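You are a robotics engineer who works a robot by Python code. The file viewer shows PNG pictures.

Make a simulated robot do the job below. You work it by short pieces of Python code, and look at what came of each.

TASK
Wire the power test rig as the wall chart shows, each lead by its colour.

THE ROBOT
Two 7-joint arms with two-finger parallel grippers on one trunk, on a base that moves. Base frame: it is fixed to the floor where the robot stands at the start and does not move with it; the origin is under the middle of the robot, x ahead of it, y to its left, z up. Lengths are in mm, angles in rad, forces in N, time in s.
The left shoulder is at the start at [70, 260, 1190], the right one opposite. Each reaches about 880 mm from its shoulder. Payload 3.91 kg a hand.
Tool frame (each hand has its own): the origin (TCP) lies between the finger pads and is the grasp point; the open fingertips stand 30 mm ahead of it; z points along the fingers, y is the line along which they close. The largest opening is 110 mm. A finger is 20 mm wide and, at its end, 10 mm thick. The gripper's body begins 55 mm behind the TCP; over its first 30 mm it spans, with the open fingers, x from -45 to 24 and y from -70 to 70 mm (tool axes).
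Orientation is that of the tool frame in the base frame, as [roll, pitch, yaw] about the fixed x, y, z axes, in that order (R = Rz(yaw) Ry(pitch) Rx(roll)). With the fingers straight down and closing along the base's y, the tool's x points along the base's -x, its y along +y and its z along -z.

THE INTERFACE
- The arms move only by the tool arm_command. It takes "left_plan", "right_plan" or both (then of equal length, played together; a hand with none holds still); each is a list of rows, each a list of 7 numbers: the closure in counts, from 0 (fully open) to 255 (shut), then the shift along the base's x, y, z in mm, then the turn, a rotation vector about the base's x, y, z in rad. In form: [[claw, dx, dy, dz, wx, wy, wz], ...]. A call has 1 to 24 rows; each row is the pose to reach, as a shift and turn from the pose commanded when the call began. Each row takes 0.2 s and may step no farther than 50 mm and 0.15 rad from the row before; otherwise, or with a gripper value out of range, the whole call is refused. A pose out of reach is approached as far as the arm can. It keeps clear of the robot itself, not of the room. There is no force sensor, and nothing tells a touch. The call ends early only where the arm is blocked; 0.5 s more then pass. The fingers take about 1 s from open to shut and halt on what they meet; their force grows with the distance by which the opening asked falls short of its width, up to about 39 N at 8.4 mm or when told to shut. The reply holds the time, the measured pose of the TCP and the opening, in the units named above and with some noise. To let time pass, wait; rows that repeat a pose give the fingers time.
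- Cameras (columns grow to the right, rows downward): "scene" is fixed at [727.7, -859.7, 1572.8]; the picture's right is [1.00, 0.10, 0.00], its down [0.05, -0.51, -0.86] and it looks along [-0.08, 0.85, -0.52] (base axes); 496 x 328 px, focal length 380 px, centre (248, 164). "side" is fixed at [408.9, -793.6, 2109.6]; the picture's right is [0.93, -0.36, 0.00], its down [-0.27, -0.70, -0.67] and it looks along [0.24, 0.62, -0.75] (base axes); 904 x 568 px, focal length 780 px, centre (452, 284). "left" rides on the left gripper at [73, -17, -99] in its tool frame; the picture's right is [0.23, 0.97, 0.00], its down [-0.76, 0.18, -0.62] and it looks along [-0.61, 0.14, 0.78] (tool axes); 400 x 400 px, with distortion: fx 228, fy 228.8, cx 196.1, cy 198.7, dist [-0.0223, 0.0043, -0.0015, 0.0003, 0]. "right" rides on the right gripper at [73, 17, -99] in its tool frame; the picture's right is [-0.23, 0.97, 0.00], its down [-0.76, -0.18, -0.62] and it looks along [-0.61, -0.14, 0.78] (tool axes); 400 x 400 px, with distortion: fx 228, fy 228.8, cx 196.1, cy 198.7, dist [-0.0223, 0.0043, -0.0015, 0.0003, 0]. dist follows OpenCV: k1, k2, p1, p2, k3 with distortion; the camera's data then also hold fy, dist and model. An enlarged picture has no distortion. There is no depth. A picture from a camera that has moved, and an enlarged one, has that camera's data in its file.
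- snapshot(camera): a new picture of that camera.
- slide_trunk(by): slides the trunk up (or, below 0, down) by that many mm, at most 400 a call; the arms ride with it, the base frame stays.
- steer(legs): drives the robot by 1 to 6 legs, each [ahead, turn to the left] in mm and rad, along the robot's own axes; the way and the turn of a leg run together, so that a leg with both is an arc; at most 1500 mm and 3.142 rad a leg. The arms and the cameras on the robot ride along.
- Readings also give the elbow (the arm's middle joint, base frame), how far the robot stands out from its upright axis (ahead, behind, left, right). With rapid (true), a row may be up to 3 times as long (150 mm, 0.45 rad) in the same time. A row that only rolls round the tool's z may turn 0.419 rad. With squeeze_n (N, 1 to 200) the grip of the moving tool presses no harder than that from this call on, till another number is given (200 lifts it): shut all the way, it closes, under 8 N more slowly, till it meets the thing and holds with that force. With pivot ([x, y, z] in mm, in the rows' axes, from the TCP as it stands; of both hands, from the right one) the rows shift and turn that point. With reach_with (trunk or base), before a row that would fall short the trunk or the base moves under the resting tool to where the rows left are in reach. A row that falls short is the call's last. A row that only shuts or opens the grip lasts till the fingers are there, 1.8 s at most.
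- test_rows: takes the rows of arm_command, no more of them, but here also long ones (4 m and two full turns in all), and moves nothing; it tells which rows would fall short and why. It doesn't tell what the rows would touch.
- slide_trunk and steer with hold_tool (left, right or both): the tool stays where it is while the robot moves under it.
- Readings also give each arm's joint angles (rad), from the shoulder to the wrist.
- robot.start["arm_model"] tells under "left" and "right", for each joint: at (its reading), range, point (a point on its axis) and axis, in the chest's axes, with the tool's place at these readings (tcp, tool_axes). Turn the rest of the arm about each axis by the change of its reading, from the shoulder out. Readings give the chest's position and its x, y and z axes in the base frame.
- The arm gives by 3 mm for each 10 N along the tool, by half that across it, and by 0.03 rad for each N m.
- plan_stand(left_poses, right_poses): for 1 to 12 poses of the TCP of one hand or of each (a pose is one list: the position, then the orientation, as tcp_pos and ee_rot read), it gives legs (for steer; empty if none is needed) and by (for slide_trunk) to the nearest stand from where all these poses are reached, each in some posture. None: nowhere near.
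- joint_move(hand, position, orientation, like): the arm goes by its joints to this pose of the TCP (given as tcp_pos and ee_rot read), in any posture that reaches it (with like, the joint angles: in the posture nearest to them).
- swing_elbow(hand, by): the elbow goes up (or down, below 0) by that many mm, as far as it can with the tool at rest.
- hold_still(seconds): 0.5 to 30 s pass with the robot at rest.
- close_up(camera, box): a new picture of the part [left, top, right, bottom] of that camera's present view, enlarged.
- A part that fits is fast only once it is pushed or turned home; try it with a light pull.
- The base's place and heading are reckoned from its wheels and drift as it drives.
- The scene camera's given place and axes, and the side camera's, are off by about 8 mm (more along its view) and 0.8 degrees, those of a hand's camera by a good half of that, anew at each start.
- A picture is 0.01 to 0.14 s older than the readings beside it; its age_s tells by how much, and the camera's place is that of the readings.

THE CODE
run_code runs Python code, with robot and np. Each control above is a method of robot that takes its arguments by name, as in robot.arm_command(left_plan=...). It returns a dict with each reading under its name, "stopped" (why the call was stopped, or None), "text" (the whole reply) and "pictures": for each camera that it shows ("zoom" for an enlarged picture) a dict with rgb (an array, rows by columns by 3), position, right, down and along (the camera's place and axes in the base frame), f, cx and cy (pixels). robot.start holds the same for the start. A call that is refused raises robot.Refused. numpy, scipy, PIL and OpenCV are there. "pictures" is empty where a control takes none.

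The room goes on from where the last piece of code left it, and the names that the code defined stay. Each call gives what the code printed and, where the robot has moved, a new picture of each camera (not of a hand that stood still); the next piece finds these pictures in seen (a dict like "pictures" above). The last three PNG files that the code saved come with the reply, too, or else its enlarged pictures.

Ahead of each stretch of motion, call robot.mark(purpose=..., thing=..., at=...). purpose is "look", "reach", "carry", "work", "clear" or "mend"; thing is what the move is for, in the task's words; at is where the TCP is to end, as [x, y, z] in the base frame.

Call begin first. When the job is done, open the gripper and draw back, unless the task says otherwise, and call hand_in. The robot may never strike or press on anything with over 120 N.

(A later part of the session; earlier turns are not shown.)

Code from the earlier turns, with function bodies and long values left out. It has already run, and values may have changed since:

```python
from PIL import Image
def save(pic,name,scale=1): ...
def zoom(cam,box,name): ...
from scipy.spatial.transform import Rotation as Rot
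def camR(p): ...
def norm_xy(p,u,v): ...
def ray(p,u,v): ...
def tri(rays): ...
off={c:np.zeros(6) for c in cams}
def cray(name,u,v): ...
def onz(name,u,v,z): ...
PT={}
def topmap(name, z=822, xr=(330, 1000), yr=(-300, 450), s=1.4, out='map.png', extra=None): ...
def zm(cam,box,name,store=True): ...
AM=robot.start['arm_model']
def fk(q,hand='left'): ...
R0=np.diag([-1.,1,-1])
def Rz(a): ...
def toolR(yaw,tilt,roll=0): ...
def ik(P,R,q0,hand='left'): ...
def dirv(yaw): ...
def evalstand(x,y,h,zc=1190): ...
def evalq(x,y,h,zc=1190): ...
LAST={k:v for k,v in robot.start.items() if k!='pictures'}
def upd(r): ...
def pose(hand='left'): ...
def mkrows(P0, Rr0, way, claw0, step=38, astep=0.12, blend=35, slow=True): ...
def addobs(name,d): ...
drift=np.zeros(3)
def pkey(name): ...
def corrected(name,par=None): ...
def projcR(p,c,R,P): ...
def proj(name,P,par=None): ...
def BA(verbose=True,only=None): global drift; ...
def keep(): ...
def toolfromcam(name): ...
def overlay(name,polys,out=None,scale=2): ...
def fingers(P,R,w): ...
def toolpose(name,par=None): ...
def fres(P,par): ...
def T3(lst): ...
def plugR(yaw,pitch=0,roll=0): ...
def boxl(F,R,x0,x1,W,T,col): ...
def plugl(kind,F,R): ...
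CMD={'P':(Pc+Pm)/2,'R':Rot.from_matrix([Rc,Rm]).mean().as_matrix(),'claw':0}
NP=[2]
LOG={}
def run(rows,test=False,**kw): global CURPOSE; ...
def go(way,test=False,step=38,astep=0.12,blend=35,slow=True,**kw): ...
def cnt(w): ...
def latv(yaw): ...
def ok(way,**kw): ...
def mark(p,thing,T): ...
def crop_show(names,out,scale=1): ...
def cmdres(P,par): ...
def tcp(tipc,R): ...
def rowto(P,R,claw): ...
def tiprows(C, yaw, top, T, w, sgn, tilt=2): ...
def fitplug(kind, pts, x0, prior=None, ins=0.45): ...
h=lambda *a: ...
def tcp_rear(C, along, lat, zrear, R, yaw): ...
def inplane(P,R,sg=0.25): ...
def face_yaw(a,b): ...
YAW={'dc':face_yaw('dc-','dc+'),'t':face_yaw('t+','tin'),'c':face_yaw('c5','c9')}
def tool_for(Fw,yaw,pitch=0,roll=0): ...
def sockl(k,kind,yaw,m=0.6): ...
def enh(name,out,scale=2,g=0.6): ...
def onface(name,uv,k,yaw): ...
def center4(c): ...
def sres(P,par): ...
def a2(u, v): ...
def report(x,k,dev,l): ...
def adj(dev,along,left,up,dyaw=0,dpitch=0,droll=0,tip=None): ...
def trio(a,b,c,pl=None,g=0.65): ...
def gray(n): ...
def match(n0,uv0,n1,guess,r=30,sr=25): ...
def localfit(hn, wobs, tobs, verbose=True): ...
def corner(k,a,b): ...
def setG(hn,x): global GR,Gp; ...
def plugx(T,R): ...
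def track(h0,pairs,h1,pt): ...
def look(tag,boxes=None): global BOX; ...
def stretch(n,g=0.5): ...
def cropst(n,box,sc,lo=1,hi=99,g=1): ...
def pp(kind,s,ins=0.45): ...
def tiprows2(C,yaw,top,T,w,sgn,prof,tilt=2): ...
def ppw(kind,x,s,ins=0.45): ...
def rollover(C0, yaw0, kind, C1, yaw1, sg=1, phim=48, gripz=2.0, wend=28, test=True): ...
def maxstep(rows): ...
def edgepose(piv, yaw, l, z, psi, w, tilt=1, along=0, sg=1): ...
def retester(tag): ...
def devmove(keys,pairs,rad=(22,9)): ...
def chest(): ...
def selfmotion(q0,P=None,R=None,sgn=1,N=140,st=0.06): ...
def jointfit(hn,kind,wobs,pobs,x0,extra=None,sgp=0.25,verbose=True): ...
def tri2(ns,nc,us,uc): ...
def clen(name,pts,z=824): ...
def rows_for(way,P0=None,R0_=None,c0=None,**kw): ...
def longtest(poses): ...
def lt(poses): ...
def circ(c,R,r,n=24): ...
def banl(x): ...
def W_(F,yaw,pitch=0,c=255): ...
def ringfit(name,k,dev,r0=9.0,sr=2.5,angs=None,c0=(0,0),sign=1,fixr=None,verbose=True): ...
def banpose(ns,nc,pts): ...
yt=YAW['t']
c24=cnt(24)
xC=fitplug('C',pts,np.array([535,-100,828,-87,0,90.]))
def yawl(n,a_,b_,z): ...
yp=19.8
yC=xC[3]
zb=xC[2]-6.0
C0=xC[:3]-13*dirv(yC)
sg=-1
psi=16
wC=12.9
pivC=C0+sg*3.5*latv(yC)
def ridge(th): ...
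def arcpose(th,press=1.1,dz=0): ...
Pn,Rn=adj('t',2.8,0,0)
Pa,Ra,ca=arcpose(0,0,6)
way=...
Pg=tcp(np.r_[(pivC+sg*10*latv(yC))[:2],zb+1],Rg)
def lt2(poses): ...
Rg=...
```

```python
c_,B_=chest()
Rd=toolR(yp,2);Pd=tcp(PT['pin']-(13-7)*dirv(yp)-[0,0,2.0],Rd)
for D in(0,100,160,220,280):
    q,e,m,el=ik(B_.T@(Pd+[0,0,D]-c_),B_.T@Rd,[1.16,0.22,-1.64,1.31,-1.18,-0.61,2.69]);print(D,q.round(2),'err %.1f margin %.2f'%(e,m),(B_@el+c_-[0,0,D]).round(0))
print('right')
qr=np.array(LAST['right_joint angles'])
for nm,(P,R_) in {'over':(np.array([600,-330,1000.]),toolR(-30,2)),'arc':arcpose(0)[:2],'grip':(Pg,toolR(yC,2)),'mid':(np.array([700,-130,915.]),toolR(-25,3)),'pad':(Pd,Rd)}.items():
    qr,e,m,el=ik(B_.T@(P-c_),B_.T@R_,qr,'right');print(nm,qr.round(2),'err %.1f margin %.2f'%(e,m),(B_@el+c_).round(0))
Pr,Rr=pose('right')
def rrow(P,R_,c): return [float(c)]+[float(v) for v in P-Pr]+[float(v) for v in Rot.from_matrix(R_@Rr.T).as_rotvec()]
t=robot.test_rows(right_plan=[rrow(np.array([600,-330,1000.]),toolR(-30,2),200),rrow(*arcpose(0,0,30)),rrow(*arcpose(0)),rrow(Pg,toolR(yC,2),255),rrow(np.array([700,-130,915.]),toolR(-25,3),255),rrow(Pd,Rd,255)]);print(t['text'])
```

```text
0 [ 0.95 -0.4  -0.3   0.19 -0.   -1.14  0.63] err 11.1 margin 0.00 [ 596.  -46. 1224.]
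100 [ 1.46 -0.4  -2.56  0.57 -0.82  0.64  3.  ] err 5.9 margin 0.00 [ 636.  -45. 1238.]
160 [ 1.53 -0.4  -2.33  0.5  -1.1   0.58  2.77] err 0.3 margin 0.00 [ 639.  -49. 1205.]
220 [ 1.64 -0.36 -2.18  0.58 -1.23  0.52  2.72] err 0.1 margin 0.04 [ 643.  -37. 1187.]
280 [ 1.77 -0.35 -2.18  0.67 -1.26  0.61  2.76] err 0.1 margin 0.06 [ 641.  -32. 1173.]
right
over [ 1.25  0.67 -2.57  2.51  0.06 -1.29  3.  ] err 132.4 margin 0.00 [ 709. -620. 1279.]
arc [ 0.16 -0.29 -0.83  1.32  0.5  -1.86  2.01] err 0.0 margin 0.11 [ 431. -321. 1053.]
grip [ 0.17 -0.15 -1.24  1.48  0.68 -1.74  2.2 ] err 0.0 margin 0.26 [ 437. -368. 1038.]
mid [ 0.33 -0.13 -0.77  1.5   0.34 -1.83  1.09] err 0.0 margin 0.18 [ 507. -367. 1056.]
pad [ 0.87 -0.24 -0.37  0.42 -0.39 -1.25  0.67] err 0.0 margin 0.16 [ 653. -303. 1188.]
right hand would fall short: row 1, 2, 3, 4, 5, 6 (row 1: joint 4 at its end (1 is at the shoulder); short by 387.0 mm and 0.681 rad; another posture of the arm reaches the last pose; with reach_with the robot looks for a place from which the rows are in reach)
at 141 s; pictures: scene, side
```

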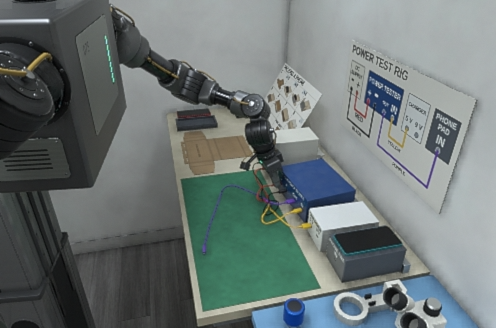

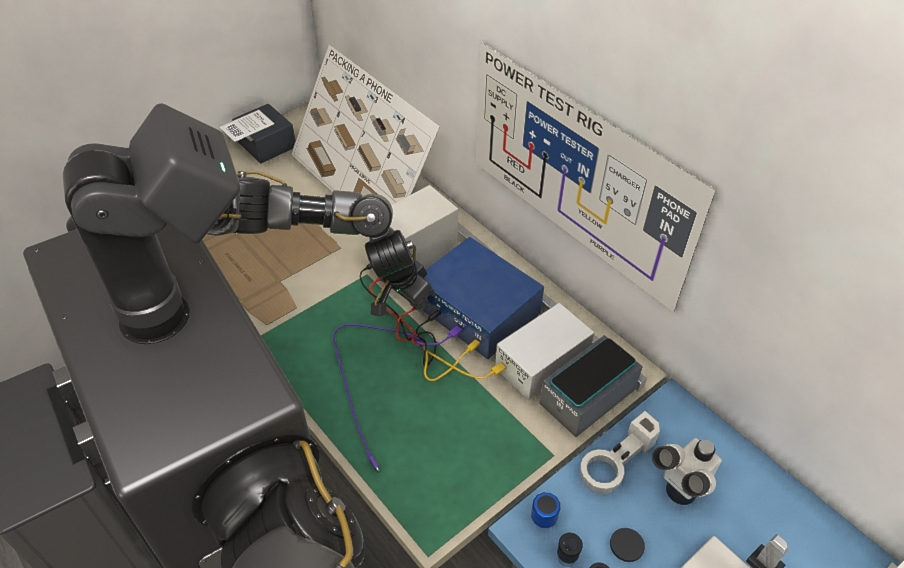

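```python
def eul(R_): return [float(v) for v in Rot.from_matrix(R_).as_euler('xyz')]
Rd=toolR(yp,2);Pd2=tcp(PT['pin']-(13-12)*dirv(yp)-[0,0,2.0],Rd)
ps=robot.plan_stand(left_poses=[[float(v) for v in P]+eul(R_) for P,R_ in[arcpose(0)[:2],(Pg,toolR(yC,2)),(Pd2,Rd),(Pd2+40*dirv(yp),Rd)]]);print(ps['text'])
def at(P,R_,dth,D,fw,q0):
    Rz_=Rot.from_euler('z',dth).as_matrix();B2=Rz_@B_;c2=c_+fw*B_[:,0]-[0,0,D]
    return ik(B2.T@(P-c2),B2.T@R_,q0)
for dth,D,fw in[(0,100,60),(0,0,100),(-0.15,100,0),(-0.22,0,0),(-0.22,60,0),(-0.22,120,0),(-0.3,0,0),(-0.3,60,0),(-0.3,120,0),(-0.4,0,0),(-0.4,80,0),(-0.5,0,0)]:
    q,e,m,el=at(Pd2,Rd,dth,D,fw,[1.16,0.22,-1.64,1.31,-1.18,-0.61,2.69]);q2,e2,m2,_=at(*arcpose(0)[:2],dth,D,fw,[0.86,0.27,-1.46,1.5,-1.1,-0.4,0.6])
    print(dth,D,fw,q.round(2),'err %.1f margin %.2f'%(e,m),'| plug',q2.round(2),'%.1f %.2f'%(e2,m2))
zm('scene',[0,60,496,328],'c74_all',False);enh('c74_all','o1',2,0.5)
```

```text
legs: [[0.0, -0.321], [237.2, 0.0], [0.0, 0.321]]
by: 0.0
0 100 60 [ 1.35 -0.23 -1.79  0.74 -1.29 -0.06  2.69] err 0.0 margin 0.17 | plug [ 1.33  0.1  -2.07  2.08 -1.11 -0.2   1.87] 0.0 0.36
0 0 100 [ 0.93 -0.21 -1.03  0.61 -1.23 -0.88  2.16] err 0.1 margin 0.20 | plug [ 1.02  0.12 -2.07  1.86 -1.13 -0.4   1.65] 0.0 0.34
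-0.15 100 0 [ 1.36 -0.11 -1.8   0.59 -1.26  0.02  2.59] err 0.0 margin 0.20 | plug [ 1.34  0.3  -2.04  2.05 -1.1  -0.17  1.78] 0.0 0.37
-0.22 0 0 [ 1.2  -0.17 -2.11  0.33 -1.03  0.26  2.61] err 0.2 margin 0.23 | plug [ 1.06  0.38 -1.96  1.8  -1.08 -0.31  1.53] 0.0 0.38
-0.22 60 0 [ 1.26 -0.   -1.65  0.63 -1.25 -0.15  2.55] err 0.0 margin 0.21 | plug [ 1.22  0.38 -2.02  1.99 -1.1  -0.26  1.72] 0.0 0.37
-0.22 120 0 [ 1.42  0.06 -1.81  0.89 -1.27  0.    2.77] err 0.0 margin 0.19 | plug [ 1.38  0.37 -2.04  2.16 -1.1  -0.18  1.88] 0.0 0.35
-0.3 0 0 [ 1.05  0.08 -1.16  0.53 -1.21 -0.56  2.23] err 0.0 margin 0.26 | plug [ 1.02  0.47 -1.94  1.86 -1.07 -0.36  1.56] 0.0 0.39
-0.3 60 0 [ 1.27  0.17 -1.66  0.87 -1.26 -0.17  2.69] err 0.0 margin 0.21 | plug [ 1.19  0.46 -2.    2.05 -1.09 -0.31  1.75] 0.0 0.37
-0.3 120 0 [ 1.42  0.21 -1.78  1.07 -1.28 -0.05  2.87] err 0.0 margin 0.13 | plug [ 1.36  0.45 -2.03  2.22 -1.1  -0.23  1.93] 0.0 0.29
-0.4 0 0 [ 1.07  0.28 -1.38  0.82 -1.23 -0.4   2.53] err 0.0 margin 0.23 | plug [ 0.97  0.58 -1.9   1.93 -1.06 -0.42  1.59] 0.0 0.41
-0.4 80 0 [ 1.31  0.36 -1.68  1.14 -1.27 -0.17  2.87] err 0.0 margin 0.13 | plug [ 1.2   0.57 -2.    2.19 -1.1  -0.35  1.86] 0.0 0.33
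-0.5 0 0 [ 1.04  0.45 -1.39  1.03 -1.24 -0.4   2.67] err 0.0 margin 0.23 | plug [ 0.89  0.68 -1.85  1.99 -1.04 -0.48  1.6 ] 0.0 0.43
at 141 s; pictures: scene, side, o1.png
```

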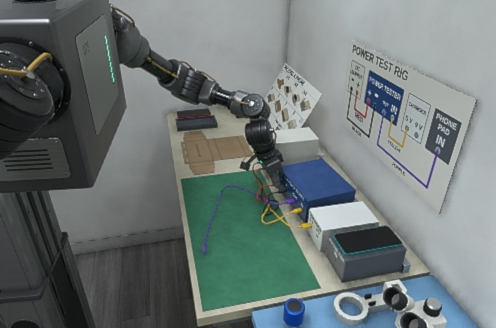

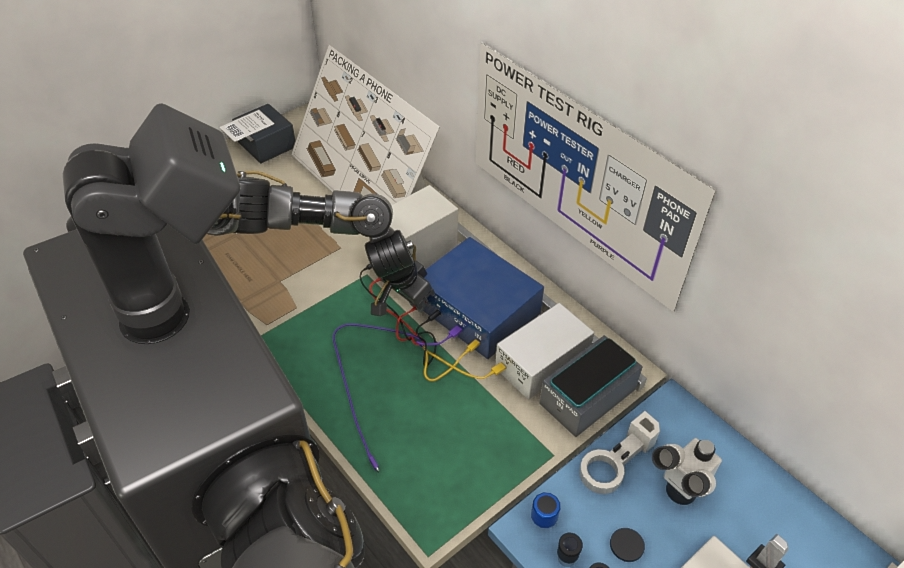

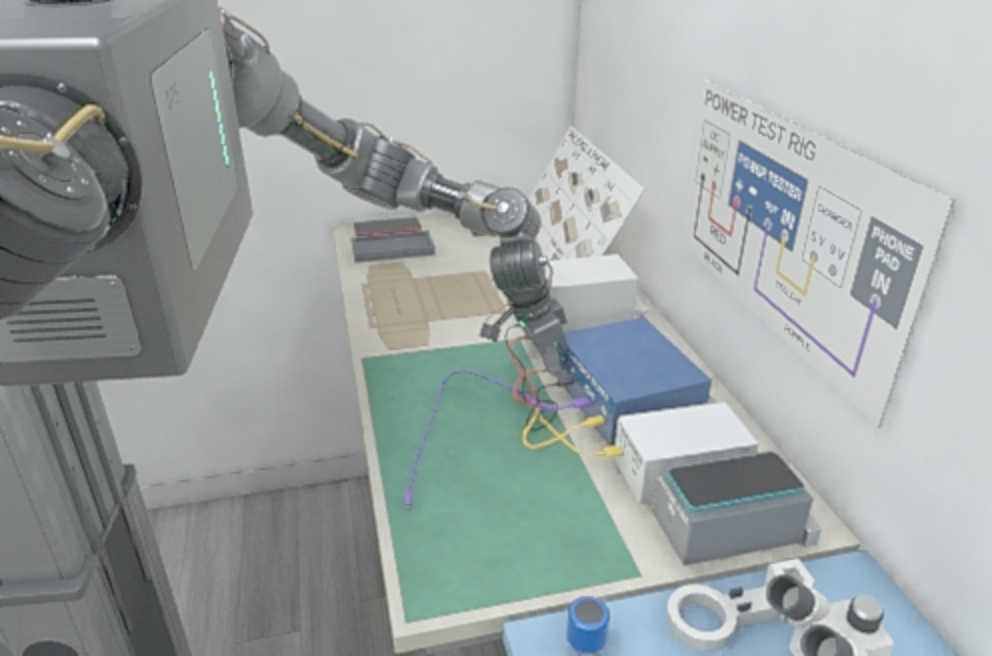

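```python
print(off,drift)
p=robot.snapshot(camera='right')['pictures']['right'];Image.fromarray((((np.array(p['rgb'])/255.)**0.6)*255).astype(np.uint8)).resize((800,800),Image.BICUBIC).save('o1.png')
sp=robot.start['pictures'];print(sp.keys(),{k:robot.start[k] for k in robot.start if 'stands' in k})
Image.fromarray((((np.array(sp['side']['rgb'])/255.)**0.6)*255).astype(np.uint8)).save('o2.png')
im=Image.new('RGB',(1296,400));im.paste(Image.fromarray((((np.array(sp['scene']['rgb'])/255.)**0.6)*255).astype(np.uint8)),(0,0))
for i,k in enumerate(['left','right']): im.paste(Image.fromarray((((np.array(sp[k]['rgb'])/255.)**0.6)*255).astype(np.uint8)),(496+400*i,0))
im.save('o3.png')
```

```text
{'side': array([ 4.09,  1.29,  8.38,  0.  ,  0.  , -0.  ]), 'scene': array([ 2.55, -2.98, -6.12,  0.  ,  0.01,  0.  ]), 'left': array([ 2.29, -3.19,  1.45,  0.  , -0.  , -0.01]), 'right': array([-0.57,  0.82,  1.83, -0.  , -0.  ,  0.  ])} [-8.85  2.19  0.01]
dict_keys(['scene', 'right', 'left', 'side']) {'stands out': [607.0, 284.0, 511.0, 600.0]}
at 141 s; pictures: o1.png, o2.png, o3.png
```

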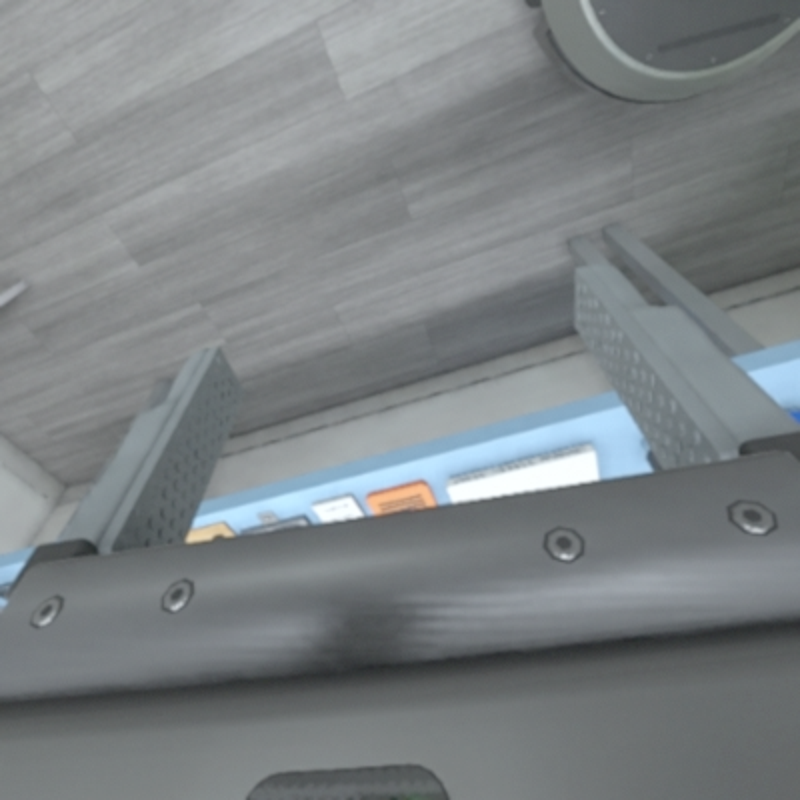

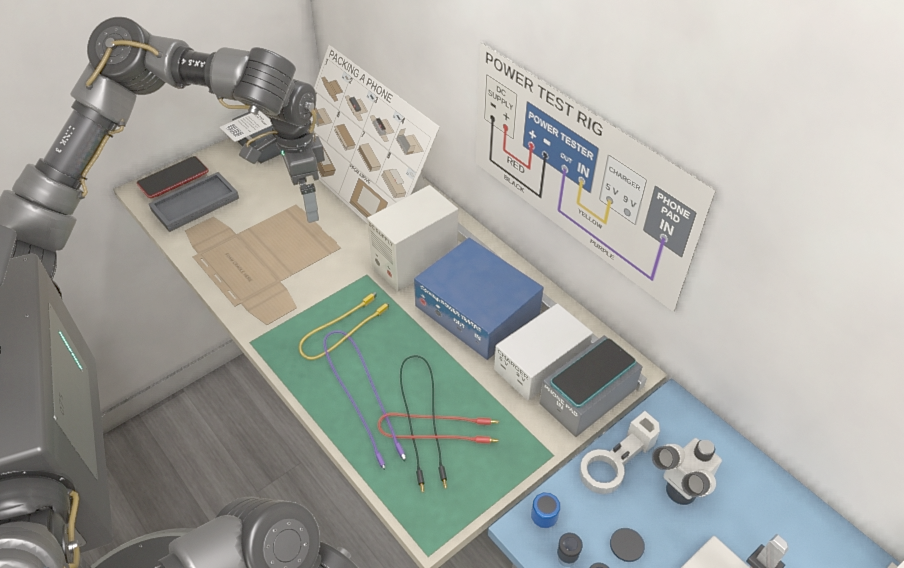

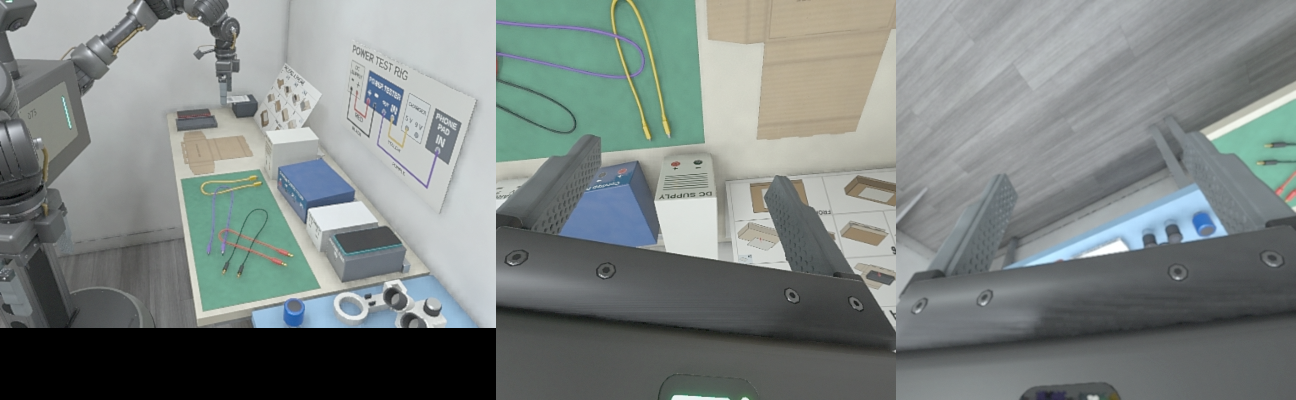

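```python
DTH=-0.38
bc=np.array([258.5,-225.3,0]);Rq=Rot.from_euler('z',-DTH).as_matrix()
Pq=bc+Rq@(Pa+[0,0,42]-bc);Rq2=Rq@Ra;print(Pq)
way=[(Pn+[0,0,40]-18*dirv(yt),toolR(22,18),c24),(np.array([590,120,930.]),toolR(-18,11,-6),cnt(18)),(Pq,Rq2,ca)]
kw=dict(blend=30,step=42,astep=0.13)
g=lt2([(Pn,Rn,c24)]+way);print(g)
if 'every row' in g:
    mark('clear','red lead, second plug',Pn)
    r=run([rowto(Pn,Rn,255),rowto(Pn,Rn,c24)])
    if ok(way,**kw):
        mark('reach','purple lead, small plug',Pa)
        r=go(way,**kw)
        b0=np.array(LAST['robot x, y, heading']);P0_,R0b=pose()
        r=upd(robot.steer(legs=[[0.0,DTH]]));print(r['text'][:300])
        b1=np.array(LAST['robot x, y, heading']);print(b0,b1)
        Rz_=Rot.from_euler('z',b1[2]-b0[2]).as_matrix()
        CMD['P']=np.r_[b1[:2],0]+Rz_@(CMD['P']-np.r_[b0[:2],0]);CMD['R']=Rz_@CMD['R']
        NP[0]+=1;CURPOSE='p%d'%NP[0];keep();LOG[CURPOSE]=(CMD['P'].copy(),CMD['R'].copy())
        P_,R_=pose();print(CURPOSE,CMD['P'],P_-CMD['P'],Rot.from_matrix(R_@CMD['R'].T).as_rotvec()*1000,LAST['left_joint angles'])
        zm('left',[0,0,400,400],'l77_f',False)
```

```text
[479.04  15.94 907.57]
every row is in reach
p75 rows 2 stopped None t 142.2 cmd [714.49 212.53 885.63] err [ 1.21  0.57 -1.73] [ 0.3   3.29 -1.52] w 24.7 q [0.665, 0.665, -0.932, 1.445, -1.089, -0.848, 2.068] chest [257.5, -227.9, 1400.3]
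p76 rows 14 stopped None t 145.4 cmd [479.04  15.94 907.57] err [-1.44 -1.14 -0.47] [ 2.06  3.91 -1.8 ] w 13.6 q [0.997, 0.585, -1.775, 2.061, -1.248, -0.389, 1.723] chest [257.2, -227.6, 1400.0]
t: 147.2
left_tcp_pos: [553.7, -87.5, 907.2]
left_ee_rot: [-2.857, 0.014, 1.716]
left_gripper_width: 13.6
left_joint angles: [0.997, 0.586, -1.773, 2.063, -1.25, -0.389, 1.724]
left_elbow: [676.6, 149.1, 1213.5]
right_tcp_pos: [292.7, -786.0, 1112.9]
right_ee_rot: [-3.142, 0.0, 2.966]
right_gripper_
[ 258.3  -225.3     0.22] [ 256.2  -226.1    -0.17]
p77 [552.91 -88.67 907.57] [ 0.79  1.17 -0.37] [1.98 5.64 1.15] [0.997, 0.586, -1.773, 2.063, -1.25, -0.389, 1.724]
at 147 s; pictures: scene, right, left, side, 579_zoom.png
```

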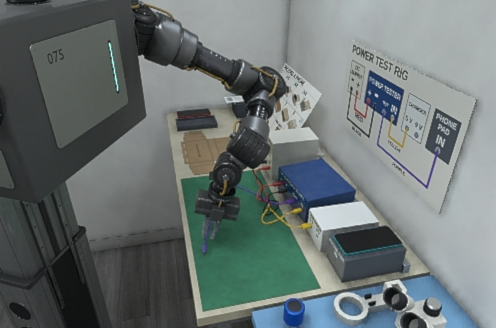

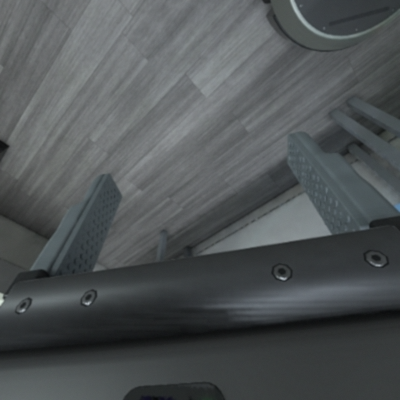

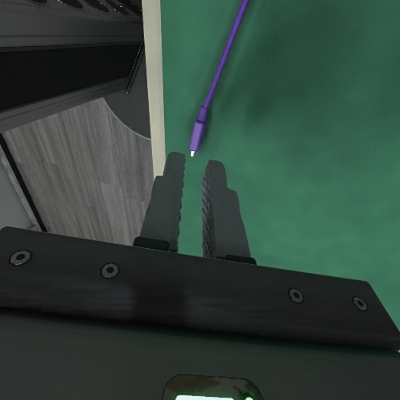

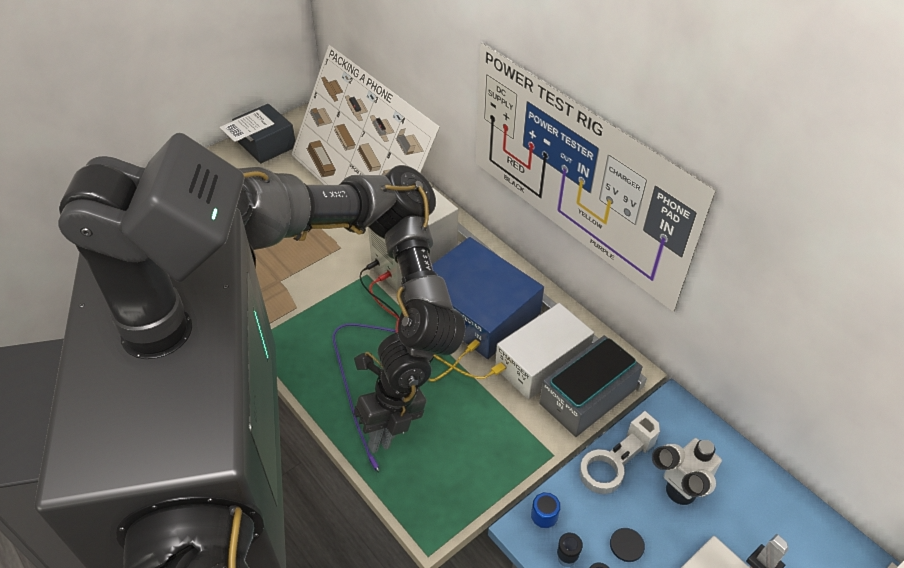

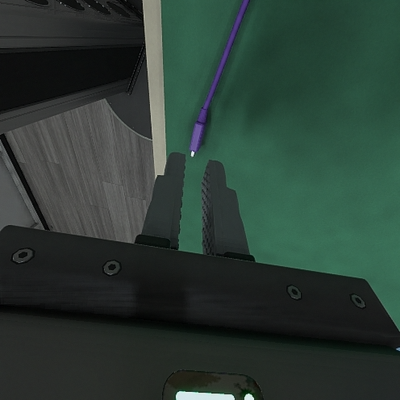

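```python
a,b,c=look('77',[[165,100,245,180],[345,430,409,475],[188,222,228,258]])
T,R=toolpose(a)
trio(a,b,c,plugl('C',xC[:3],plugR(*xC[3:]))+fingers(T,R,13.3+2.6),g=0.6)
```

```text
at 147 s; pictures: o1.png, o2.png, o3.png
```

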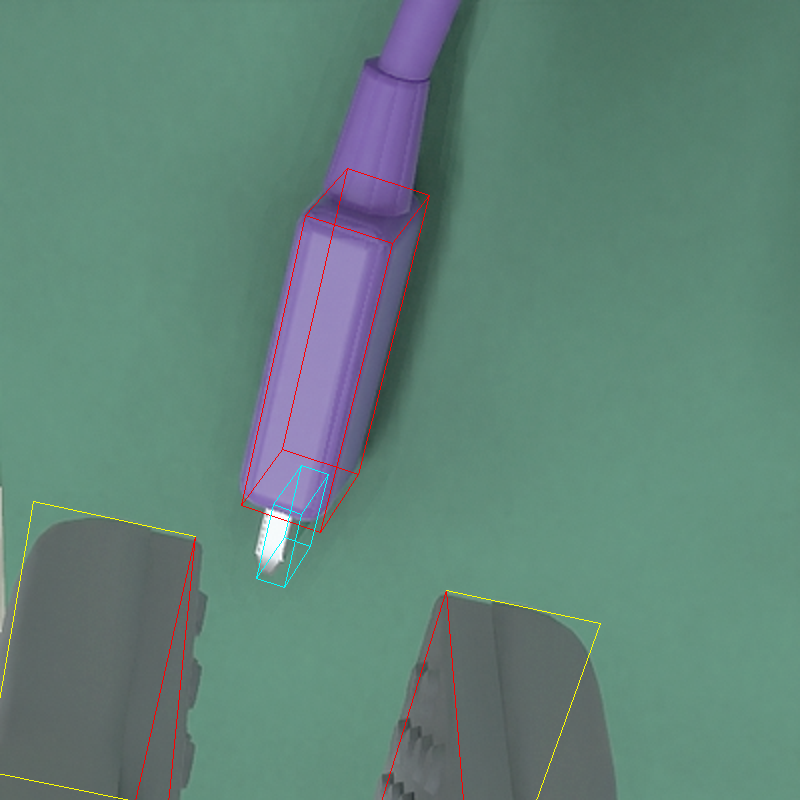

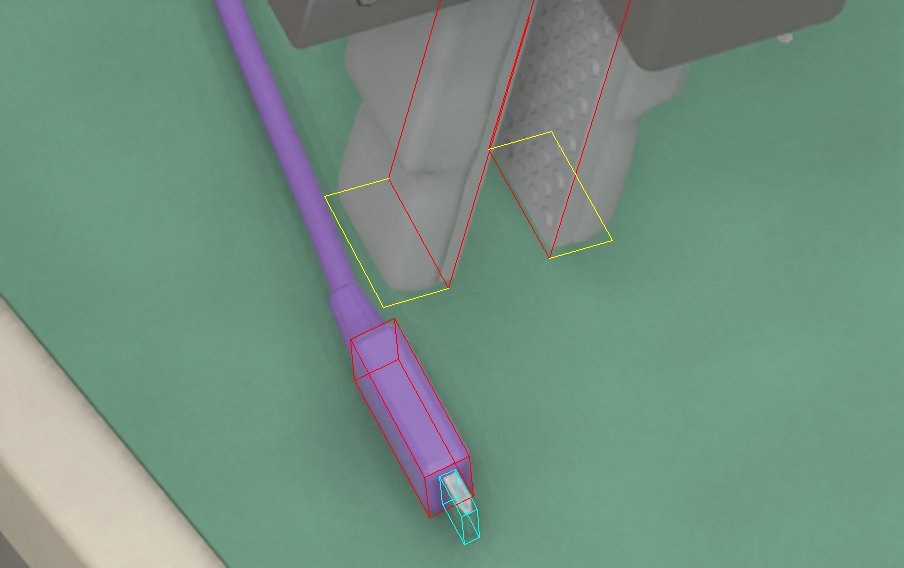

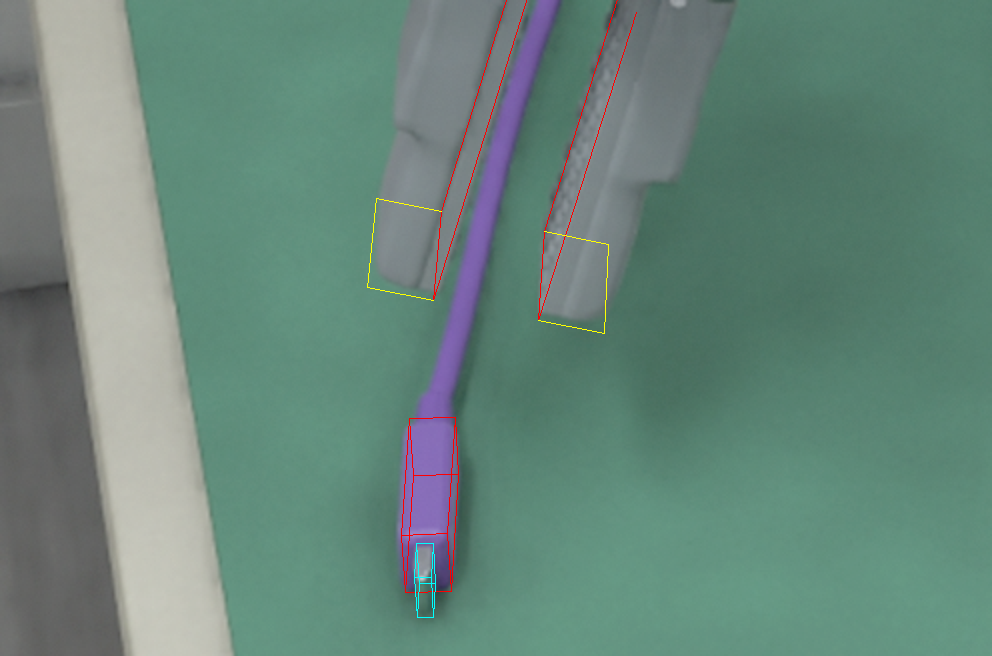

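```python
wC=12.5
T,R=toolpose(a);print(T-CMD['P'],Rot.from_matrix(R@CMD['R'].T).as_rotvec()*1000)
Pa,Ra,ca=arcpose(0,0,4.5);print(ca)
Rg=toolR(yC,2);Rd=toolR(yp,2);Pd=tcp(PT['pin']-(13+7+12)*dirv(yp)-[0,0,2.0],Rd)
g=lt2([(Pa,Ra,ca),arcpose(45),arcpose(90),(Pg,Rg,255),(Pg+[0,0,45],Rg,255),(np.array([700,-130,915.]),toolR(-25,4),255),(Pd-25*dirv(yp)+[0,0,8],Rd,255),(Pd,Rd,255),(Pd+30*dirv(yp),Rd,255)]);print(g)
if 'every row' in g:
    mark('reach','purple lead, small plug',Pa)
    r=go([(Pa,Ra,ca)],step=18)
    a,b,c=look('78',[[160,135,240,215],[348,440,404,475],[192,234,220,258]])
    T,R=toolpose(a)
    trio(a,b,c,plugl('C',xC[:3],plugR(*xC[3:]))+fingers(T,R,12.6+2.2),g=0.6)
```

```text
[ 0.45  2.57 -1.58] [2.69 4.36 1.53]
226
every row is in reach
p78 rows 4 stopped None t 148.5 cmd [552.6  -83.1  864.12] err [ 0.8   0.7  -0.72] [4.86 6.15 0.16] w 12.5 q [0.911, 0.588, -1.782, 1.927, -1.161, -0.428, 1.578] chest [258.6, -227.0, 1400.2]
at 149 s; pictures: scene, left, side, o1.png, o2.png, o3.png
```

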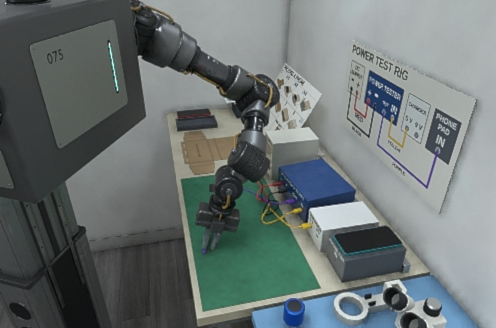

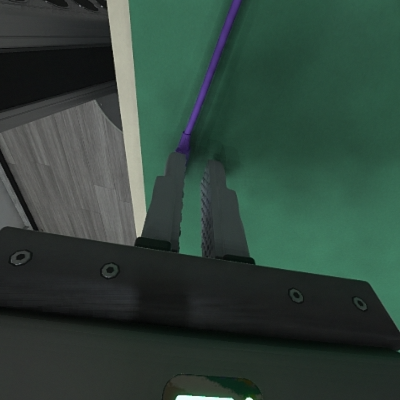

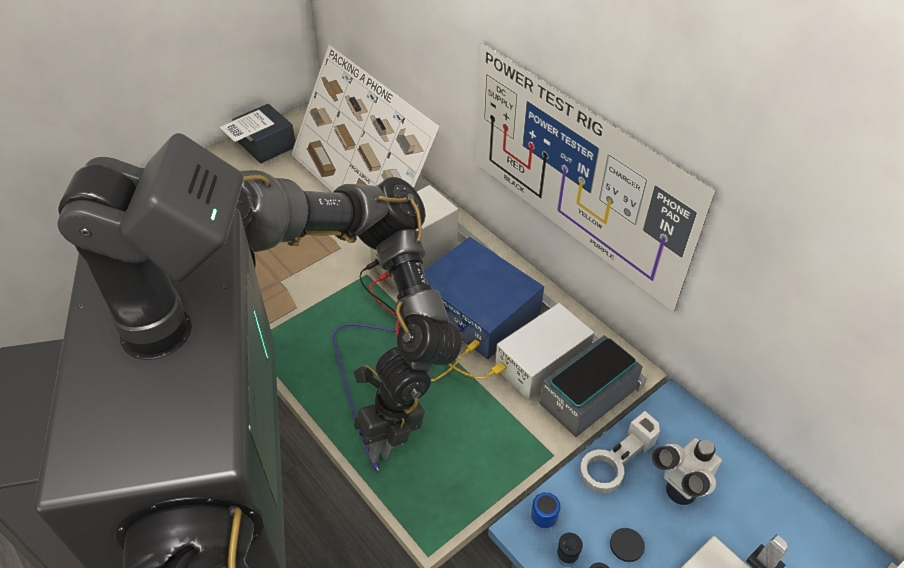

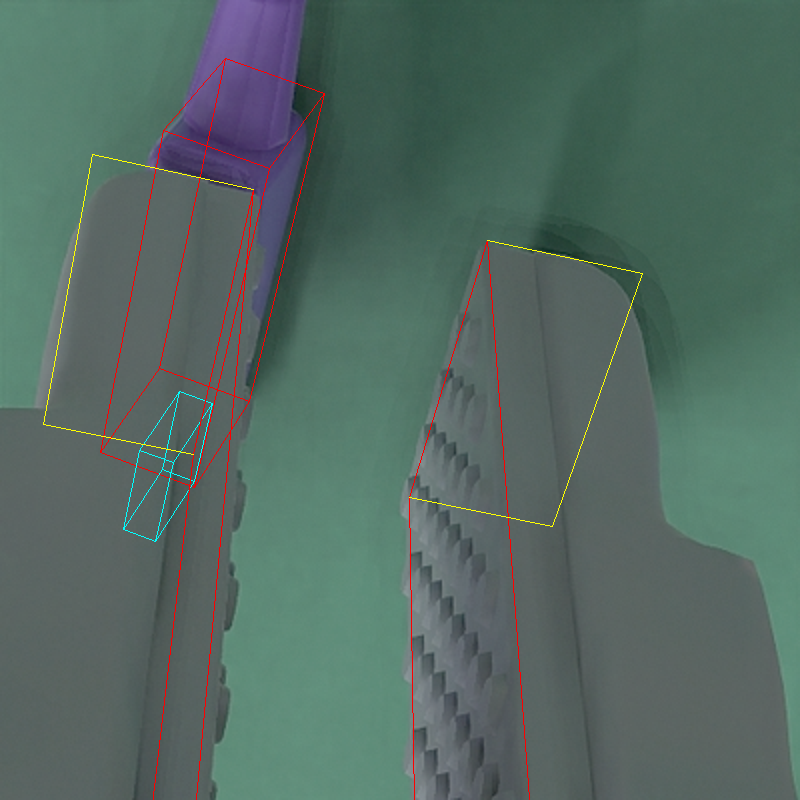

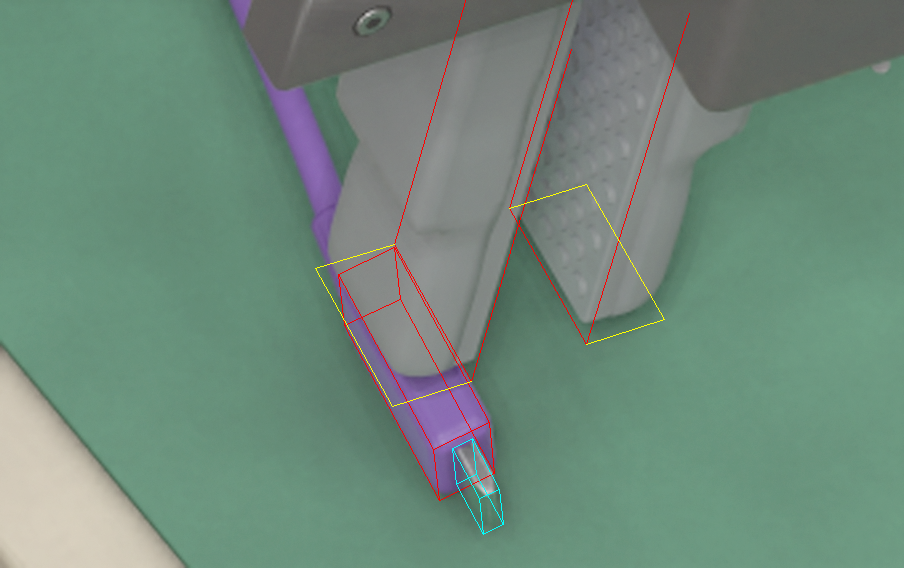

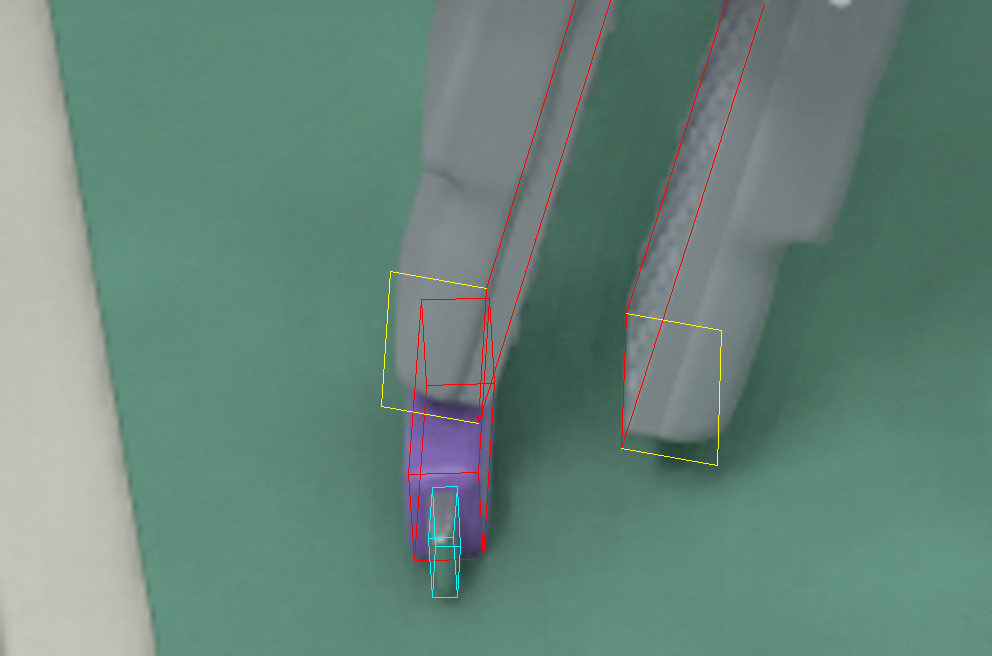

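```python
for nm,us,uc in[('Rfront',(475,358),(488,406)),('Lfront',(585,322),(626,430))]:
    P,e=tri2('s78_g','c78_g',us,uc);d=P-xC[:3];print(nm,P,e.round(2),'along %.1f left %.1f z %.1f'%(d@dirv(yC),d@latv(yC),P[2]-zb))
hb=7.35
tobs=[('s78_g',np.array([-10,-hb,30]),np.array([475,358]),2.5),('c78_g',np.array([-10,-hb,30]),h(488,406),1.5),('s78_g',np.array([-10,hb,30]),np.array([585,322]),2.5),('c78_g',np.array([-10,hb,30]),h(626,430),1.5)]
wobs=[(a,ppw('C',xC,(-1,1,1)),h(152,152),4),(a,ppw('C',xC,(-1,1,-1)),h(256,186),4),(a,ppw('C',xC,(-1,-1,-1)),h(306,120),4)]
T,R=localfit(a,wobs,tobs)
E=T+R@np.array([0,-6.25,30]);d=E-xC[:3];print('edge along %.1f left %.1f z %.1f'%(d@dirv(yC),d@latv(yC),E[2]-zb))
print(Rot.from_matrix(R@R0.T).as_euler('ZXY',degrees=True))
trio(a,b,c,plugl('C',xC[:3],plugR(*xC[3:]))+fingers(T,R,2*hb),g=0.6)
```

```text
Rfront [538.93 -93.28 837.04] [0.3 0.3] along -6.0 left 4.7 z 15.5
Lfront [552.4  -90.79 832.76] [0.26 0.26] along -6.3 left 18.4 z 11.2
local [0.58 1.96 0.92] sd [0.2  0.23 0.27] res [ 0.8  0.1 -0.9 -0.1 -0.7 -0.5 -1.6  1.1  0.  -0.7  0.4  0.8  1.3 -0.4] bias [-0.38  2.6  -0.52]
edge along -16.1 left 5.4 z 15.0
[-80.95 -16.17  -0.73]
at 149 s; pictures: o1.png, o2.png, o3.png
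```

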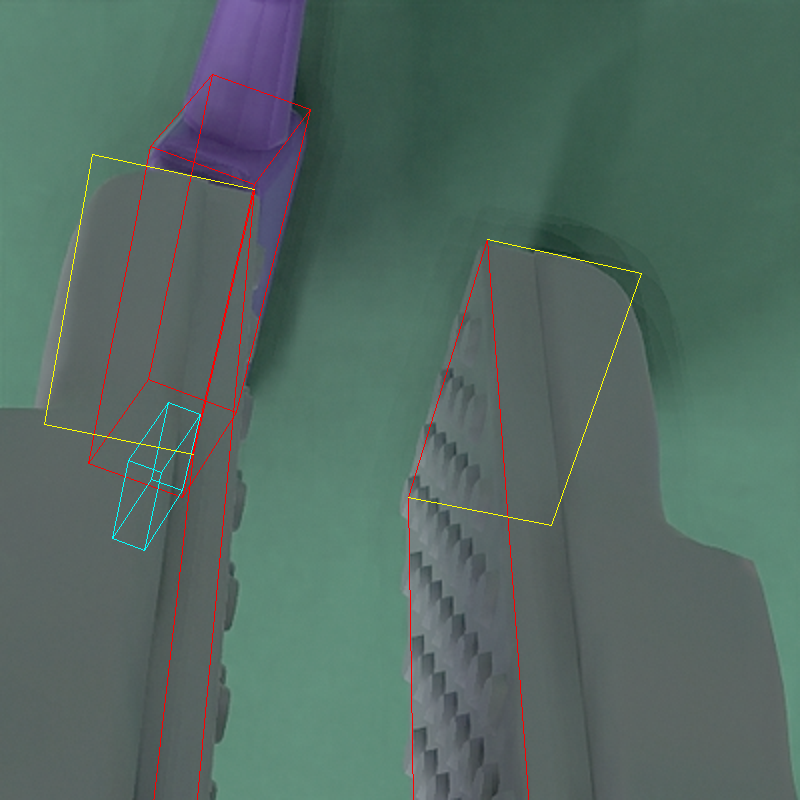

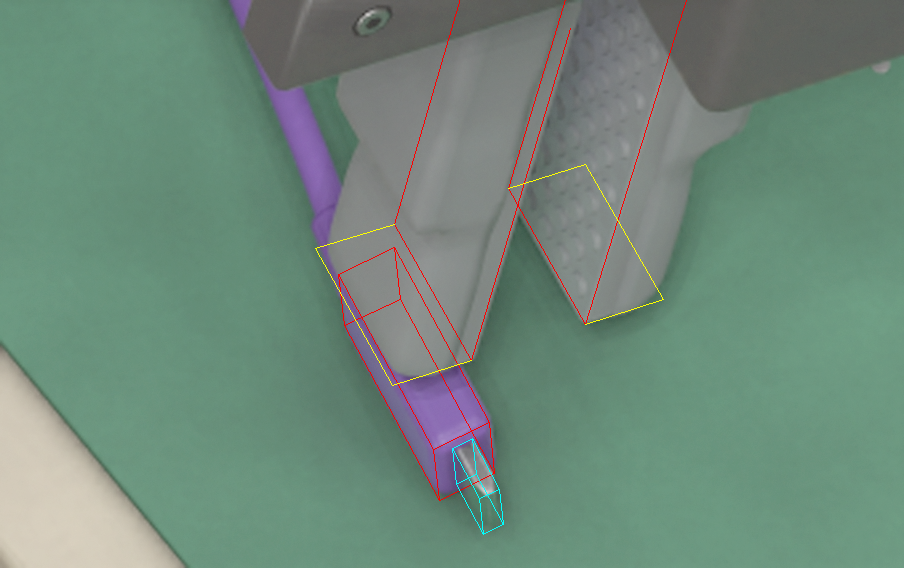

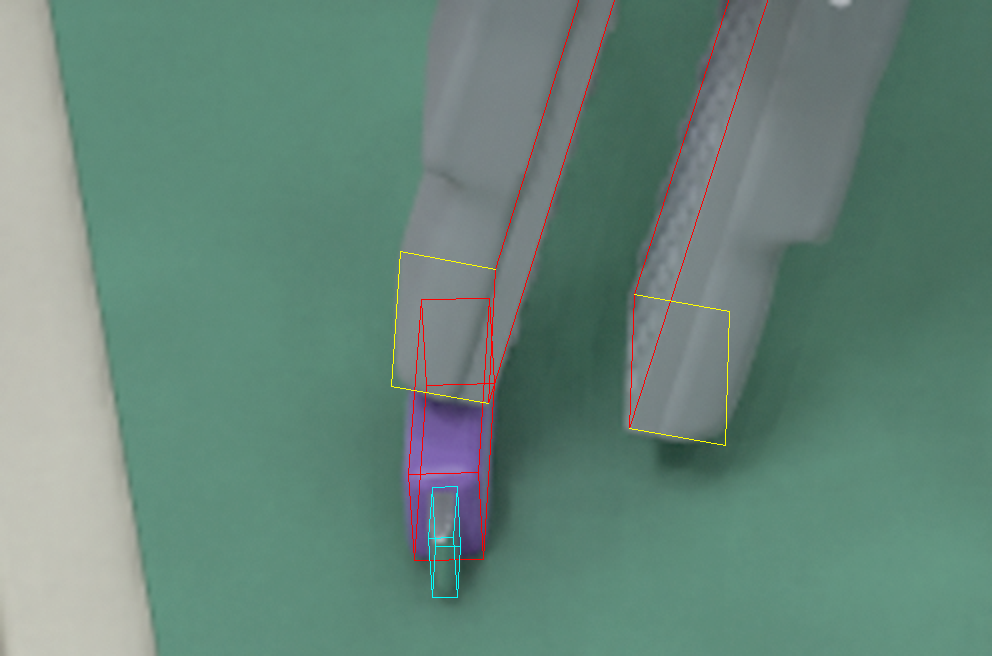

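```python
BIAS=np.array([-0.38,2.6,-0.52])
def arcpose(th,press=1.1,dz=0,o=2.5):
    l,z=ridge(th);return edgepose(pivC,yC,l-o*np.cos(np.radians(psi)),z-o*np.sin(np.radians(psi))-press+dz,psi,wC,tilt=1,sg=sg)
seq=[arcpose(0,0,1.2),arcpose(0,1.0),arcpose(10,1.2),arcpose(22,1.2),arcpose(35,1.2),arcpose(48,1.1),arcpose(61,1.0),arcpose(73,0.9),arcpose(83,0.7),arcpose(90,0.6)]
rows=[rowto(*s_) for s_ in seq];print(np.round(rows,1)[:,:4])
t=robot.test_rows(left_plan=rows);print(t['text'])
if 'every row' in t['text']:
    mark('work','purple lead, roll the small plug flat',seq[-1][0])
    r=run(rows)
    a,b,c=look('79',[[160,135,240,215],[342,444,398,479],[188,236,216,260]])
    trio(a,b,c,None,g=0.6)
```

```text
[[226.    0.9  -2.9  -2.4]
 [226.    0.9  -2.9  -4.6]
 [226.   -1.3  -3.3  -3.8]
 [226.   -4.1  -3.7  -3.1]
 [226.   -7.2  -4.2  -3. ]
 [226.  -10.2  -4.7  -3.5]
 [226.  -13.1  -5.1  -4.7]
 [226.  -15.4  -5.5  -6.3]
 [226.  -17.   -5.7  -7.9]
 [226.  -17.9  -5.9  -9.2]]
every row is in reach
p79 rows 10 stopped None t 150.7 cmd [534.68 -88.96 854.91] err [5.82 0.06 5.49] [ 7.47  2.52 -0.78] w 11.9 q [0.89, 0.569, -1.787, 1.943, -1.166, -0.463, 1.609] chest [259.1, -227.1, 1400.4]
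at 151 s; pictures: scene, left, side, o1.png, o2.png, o3.png
```

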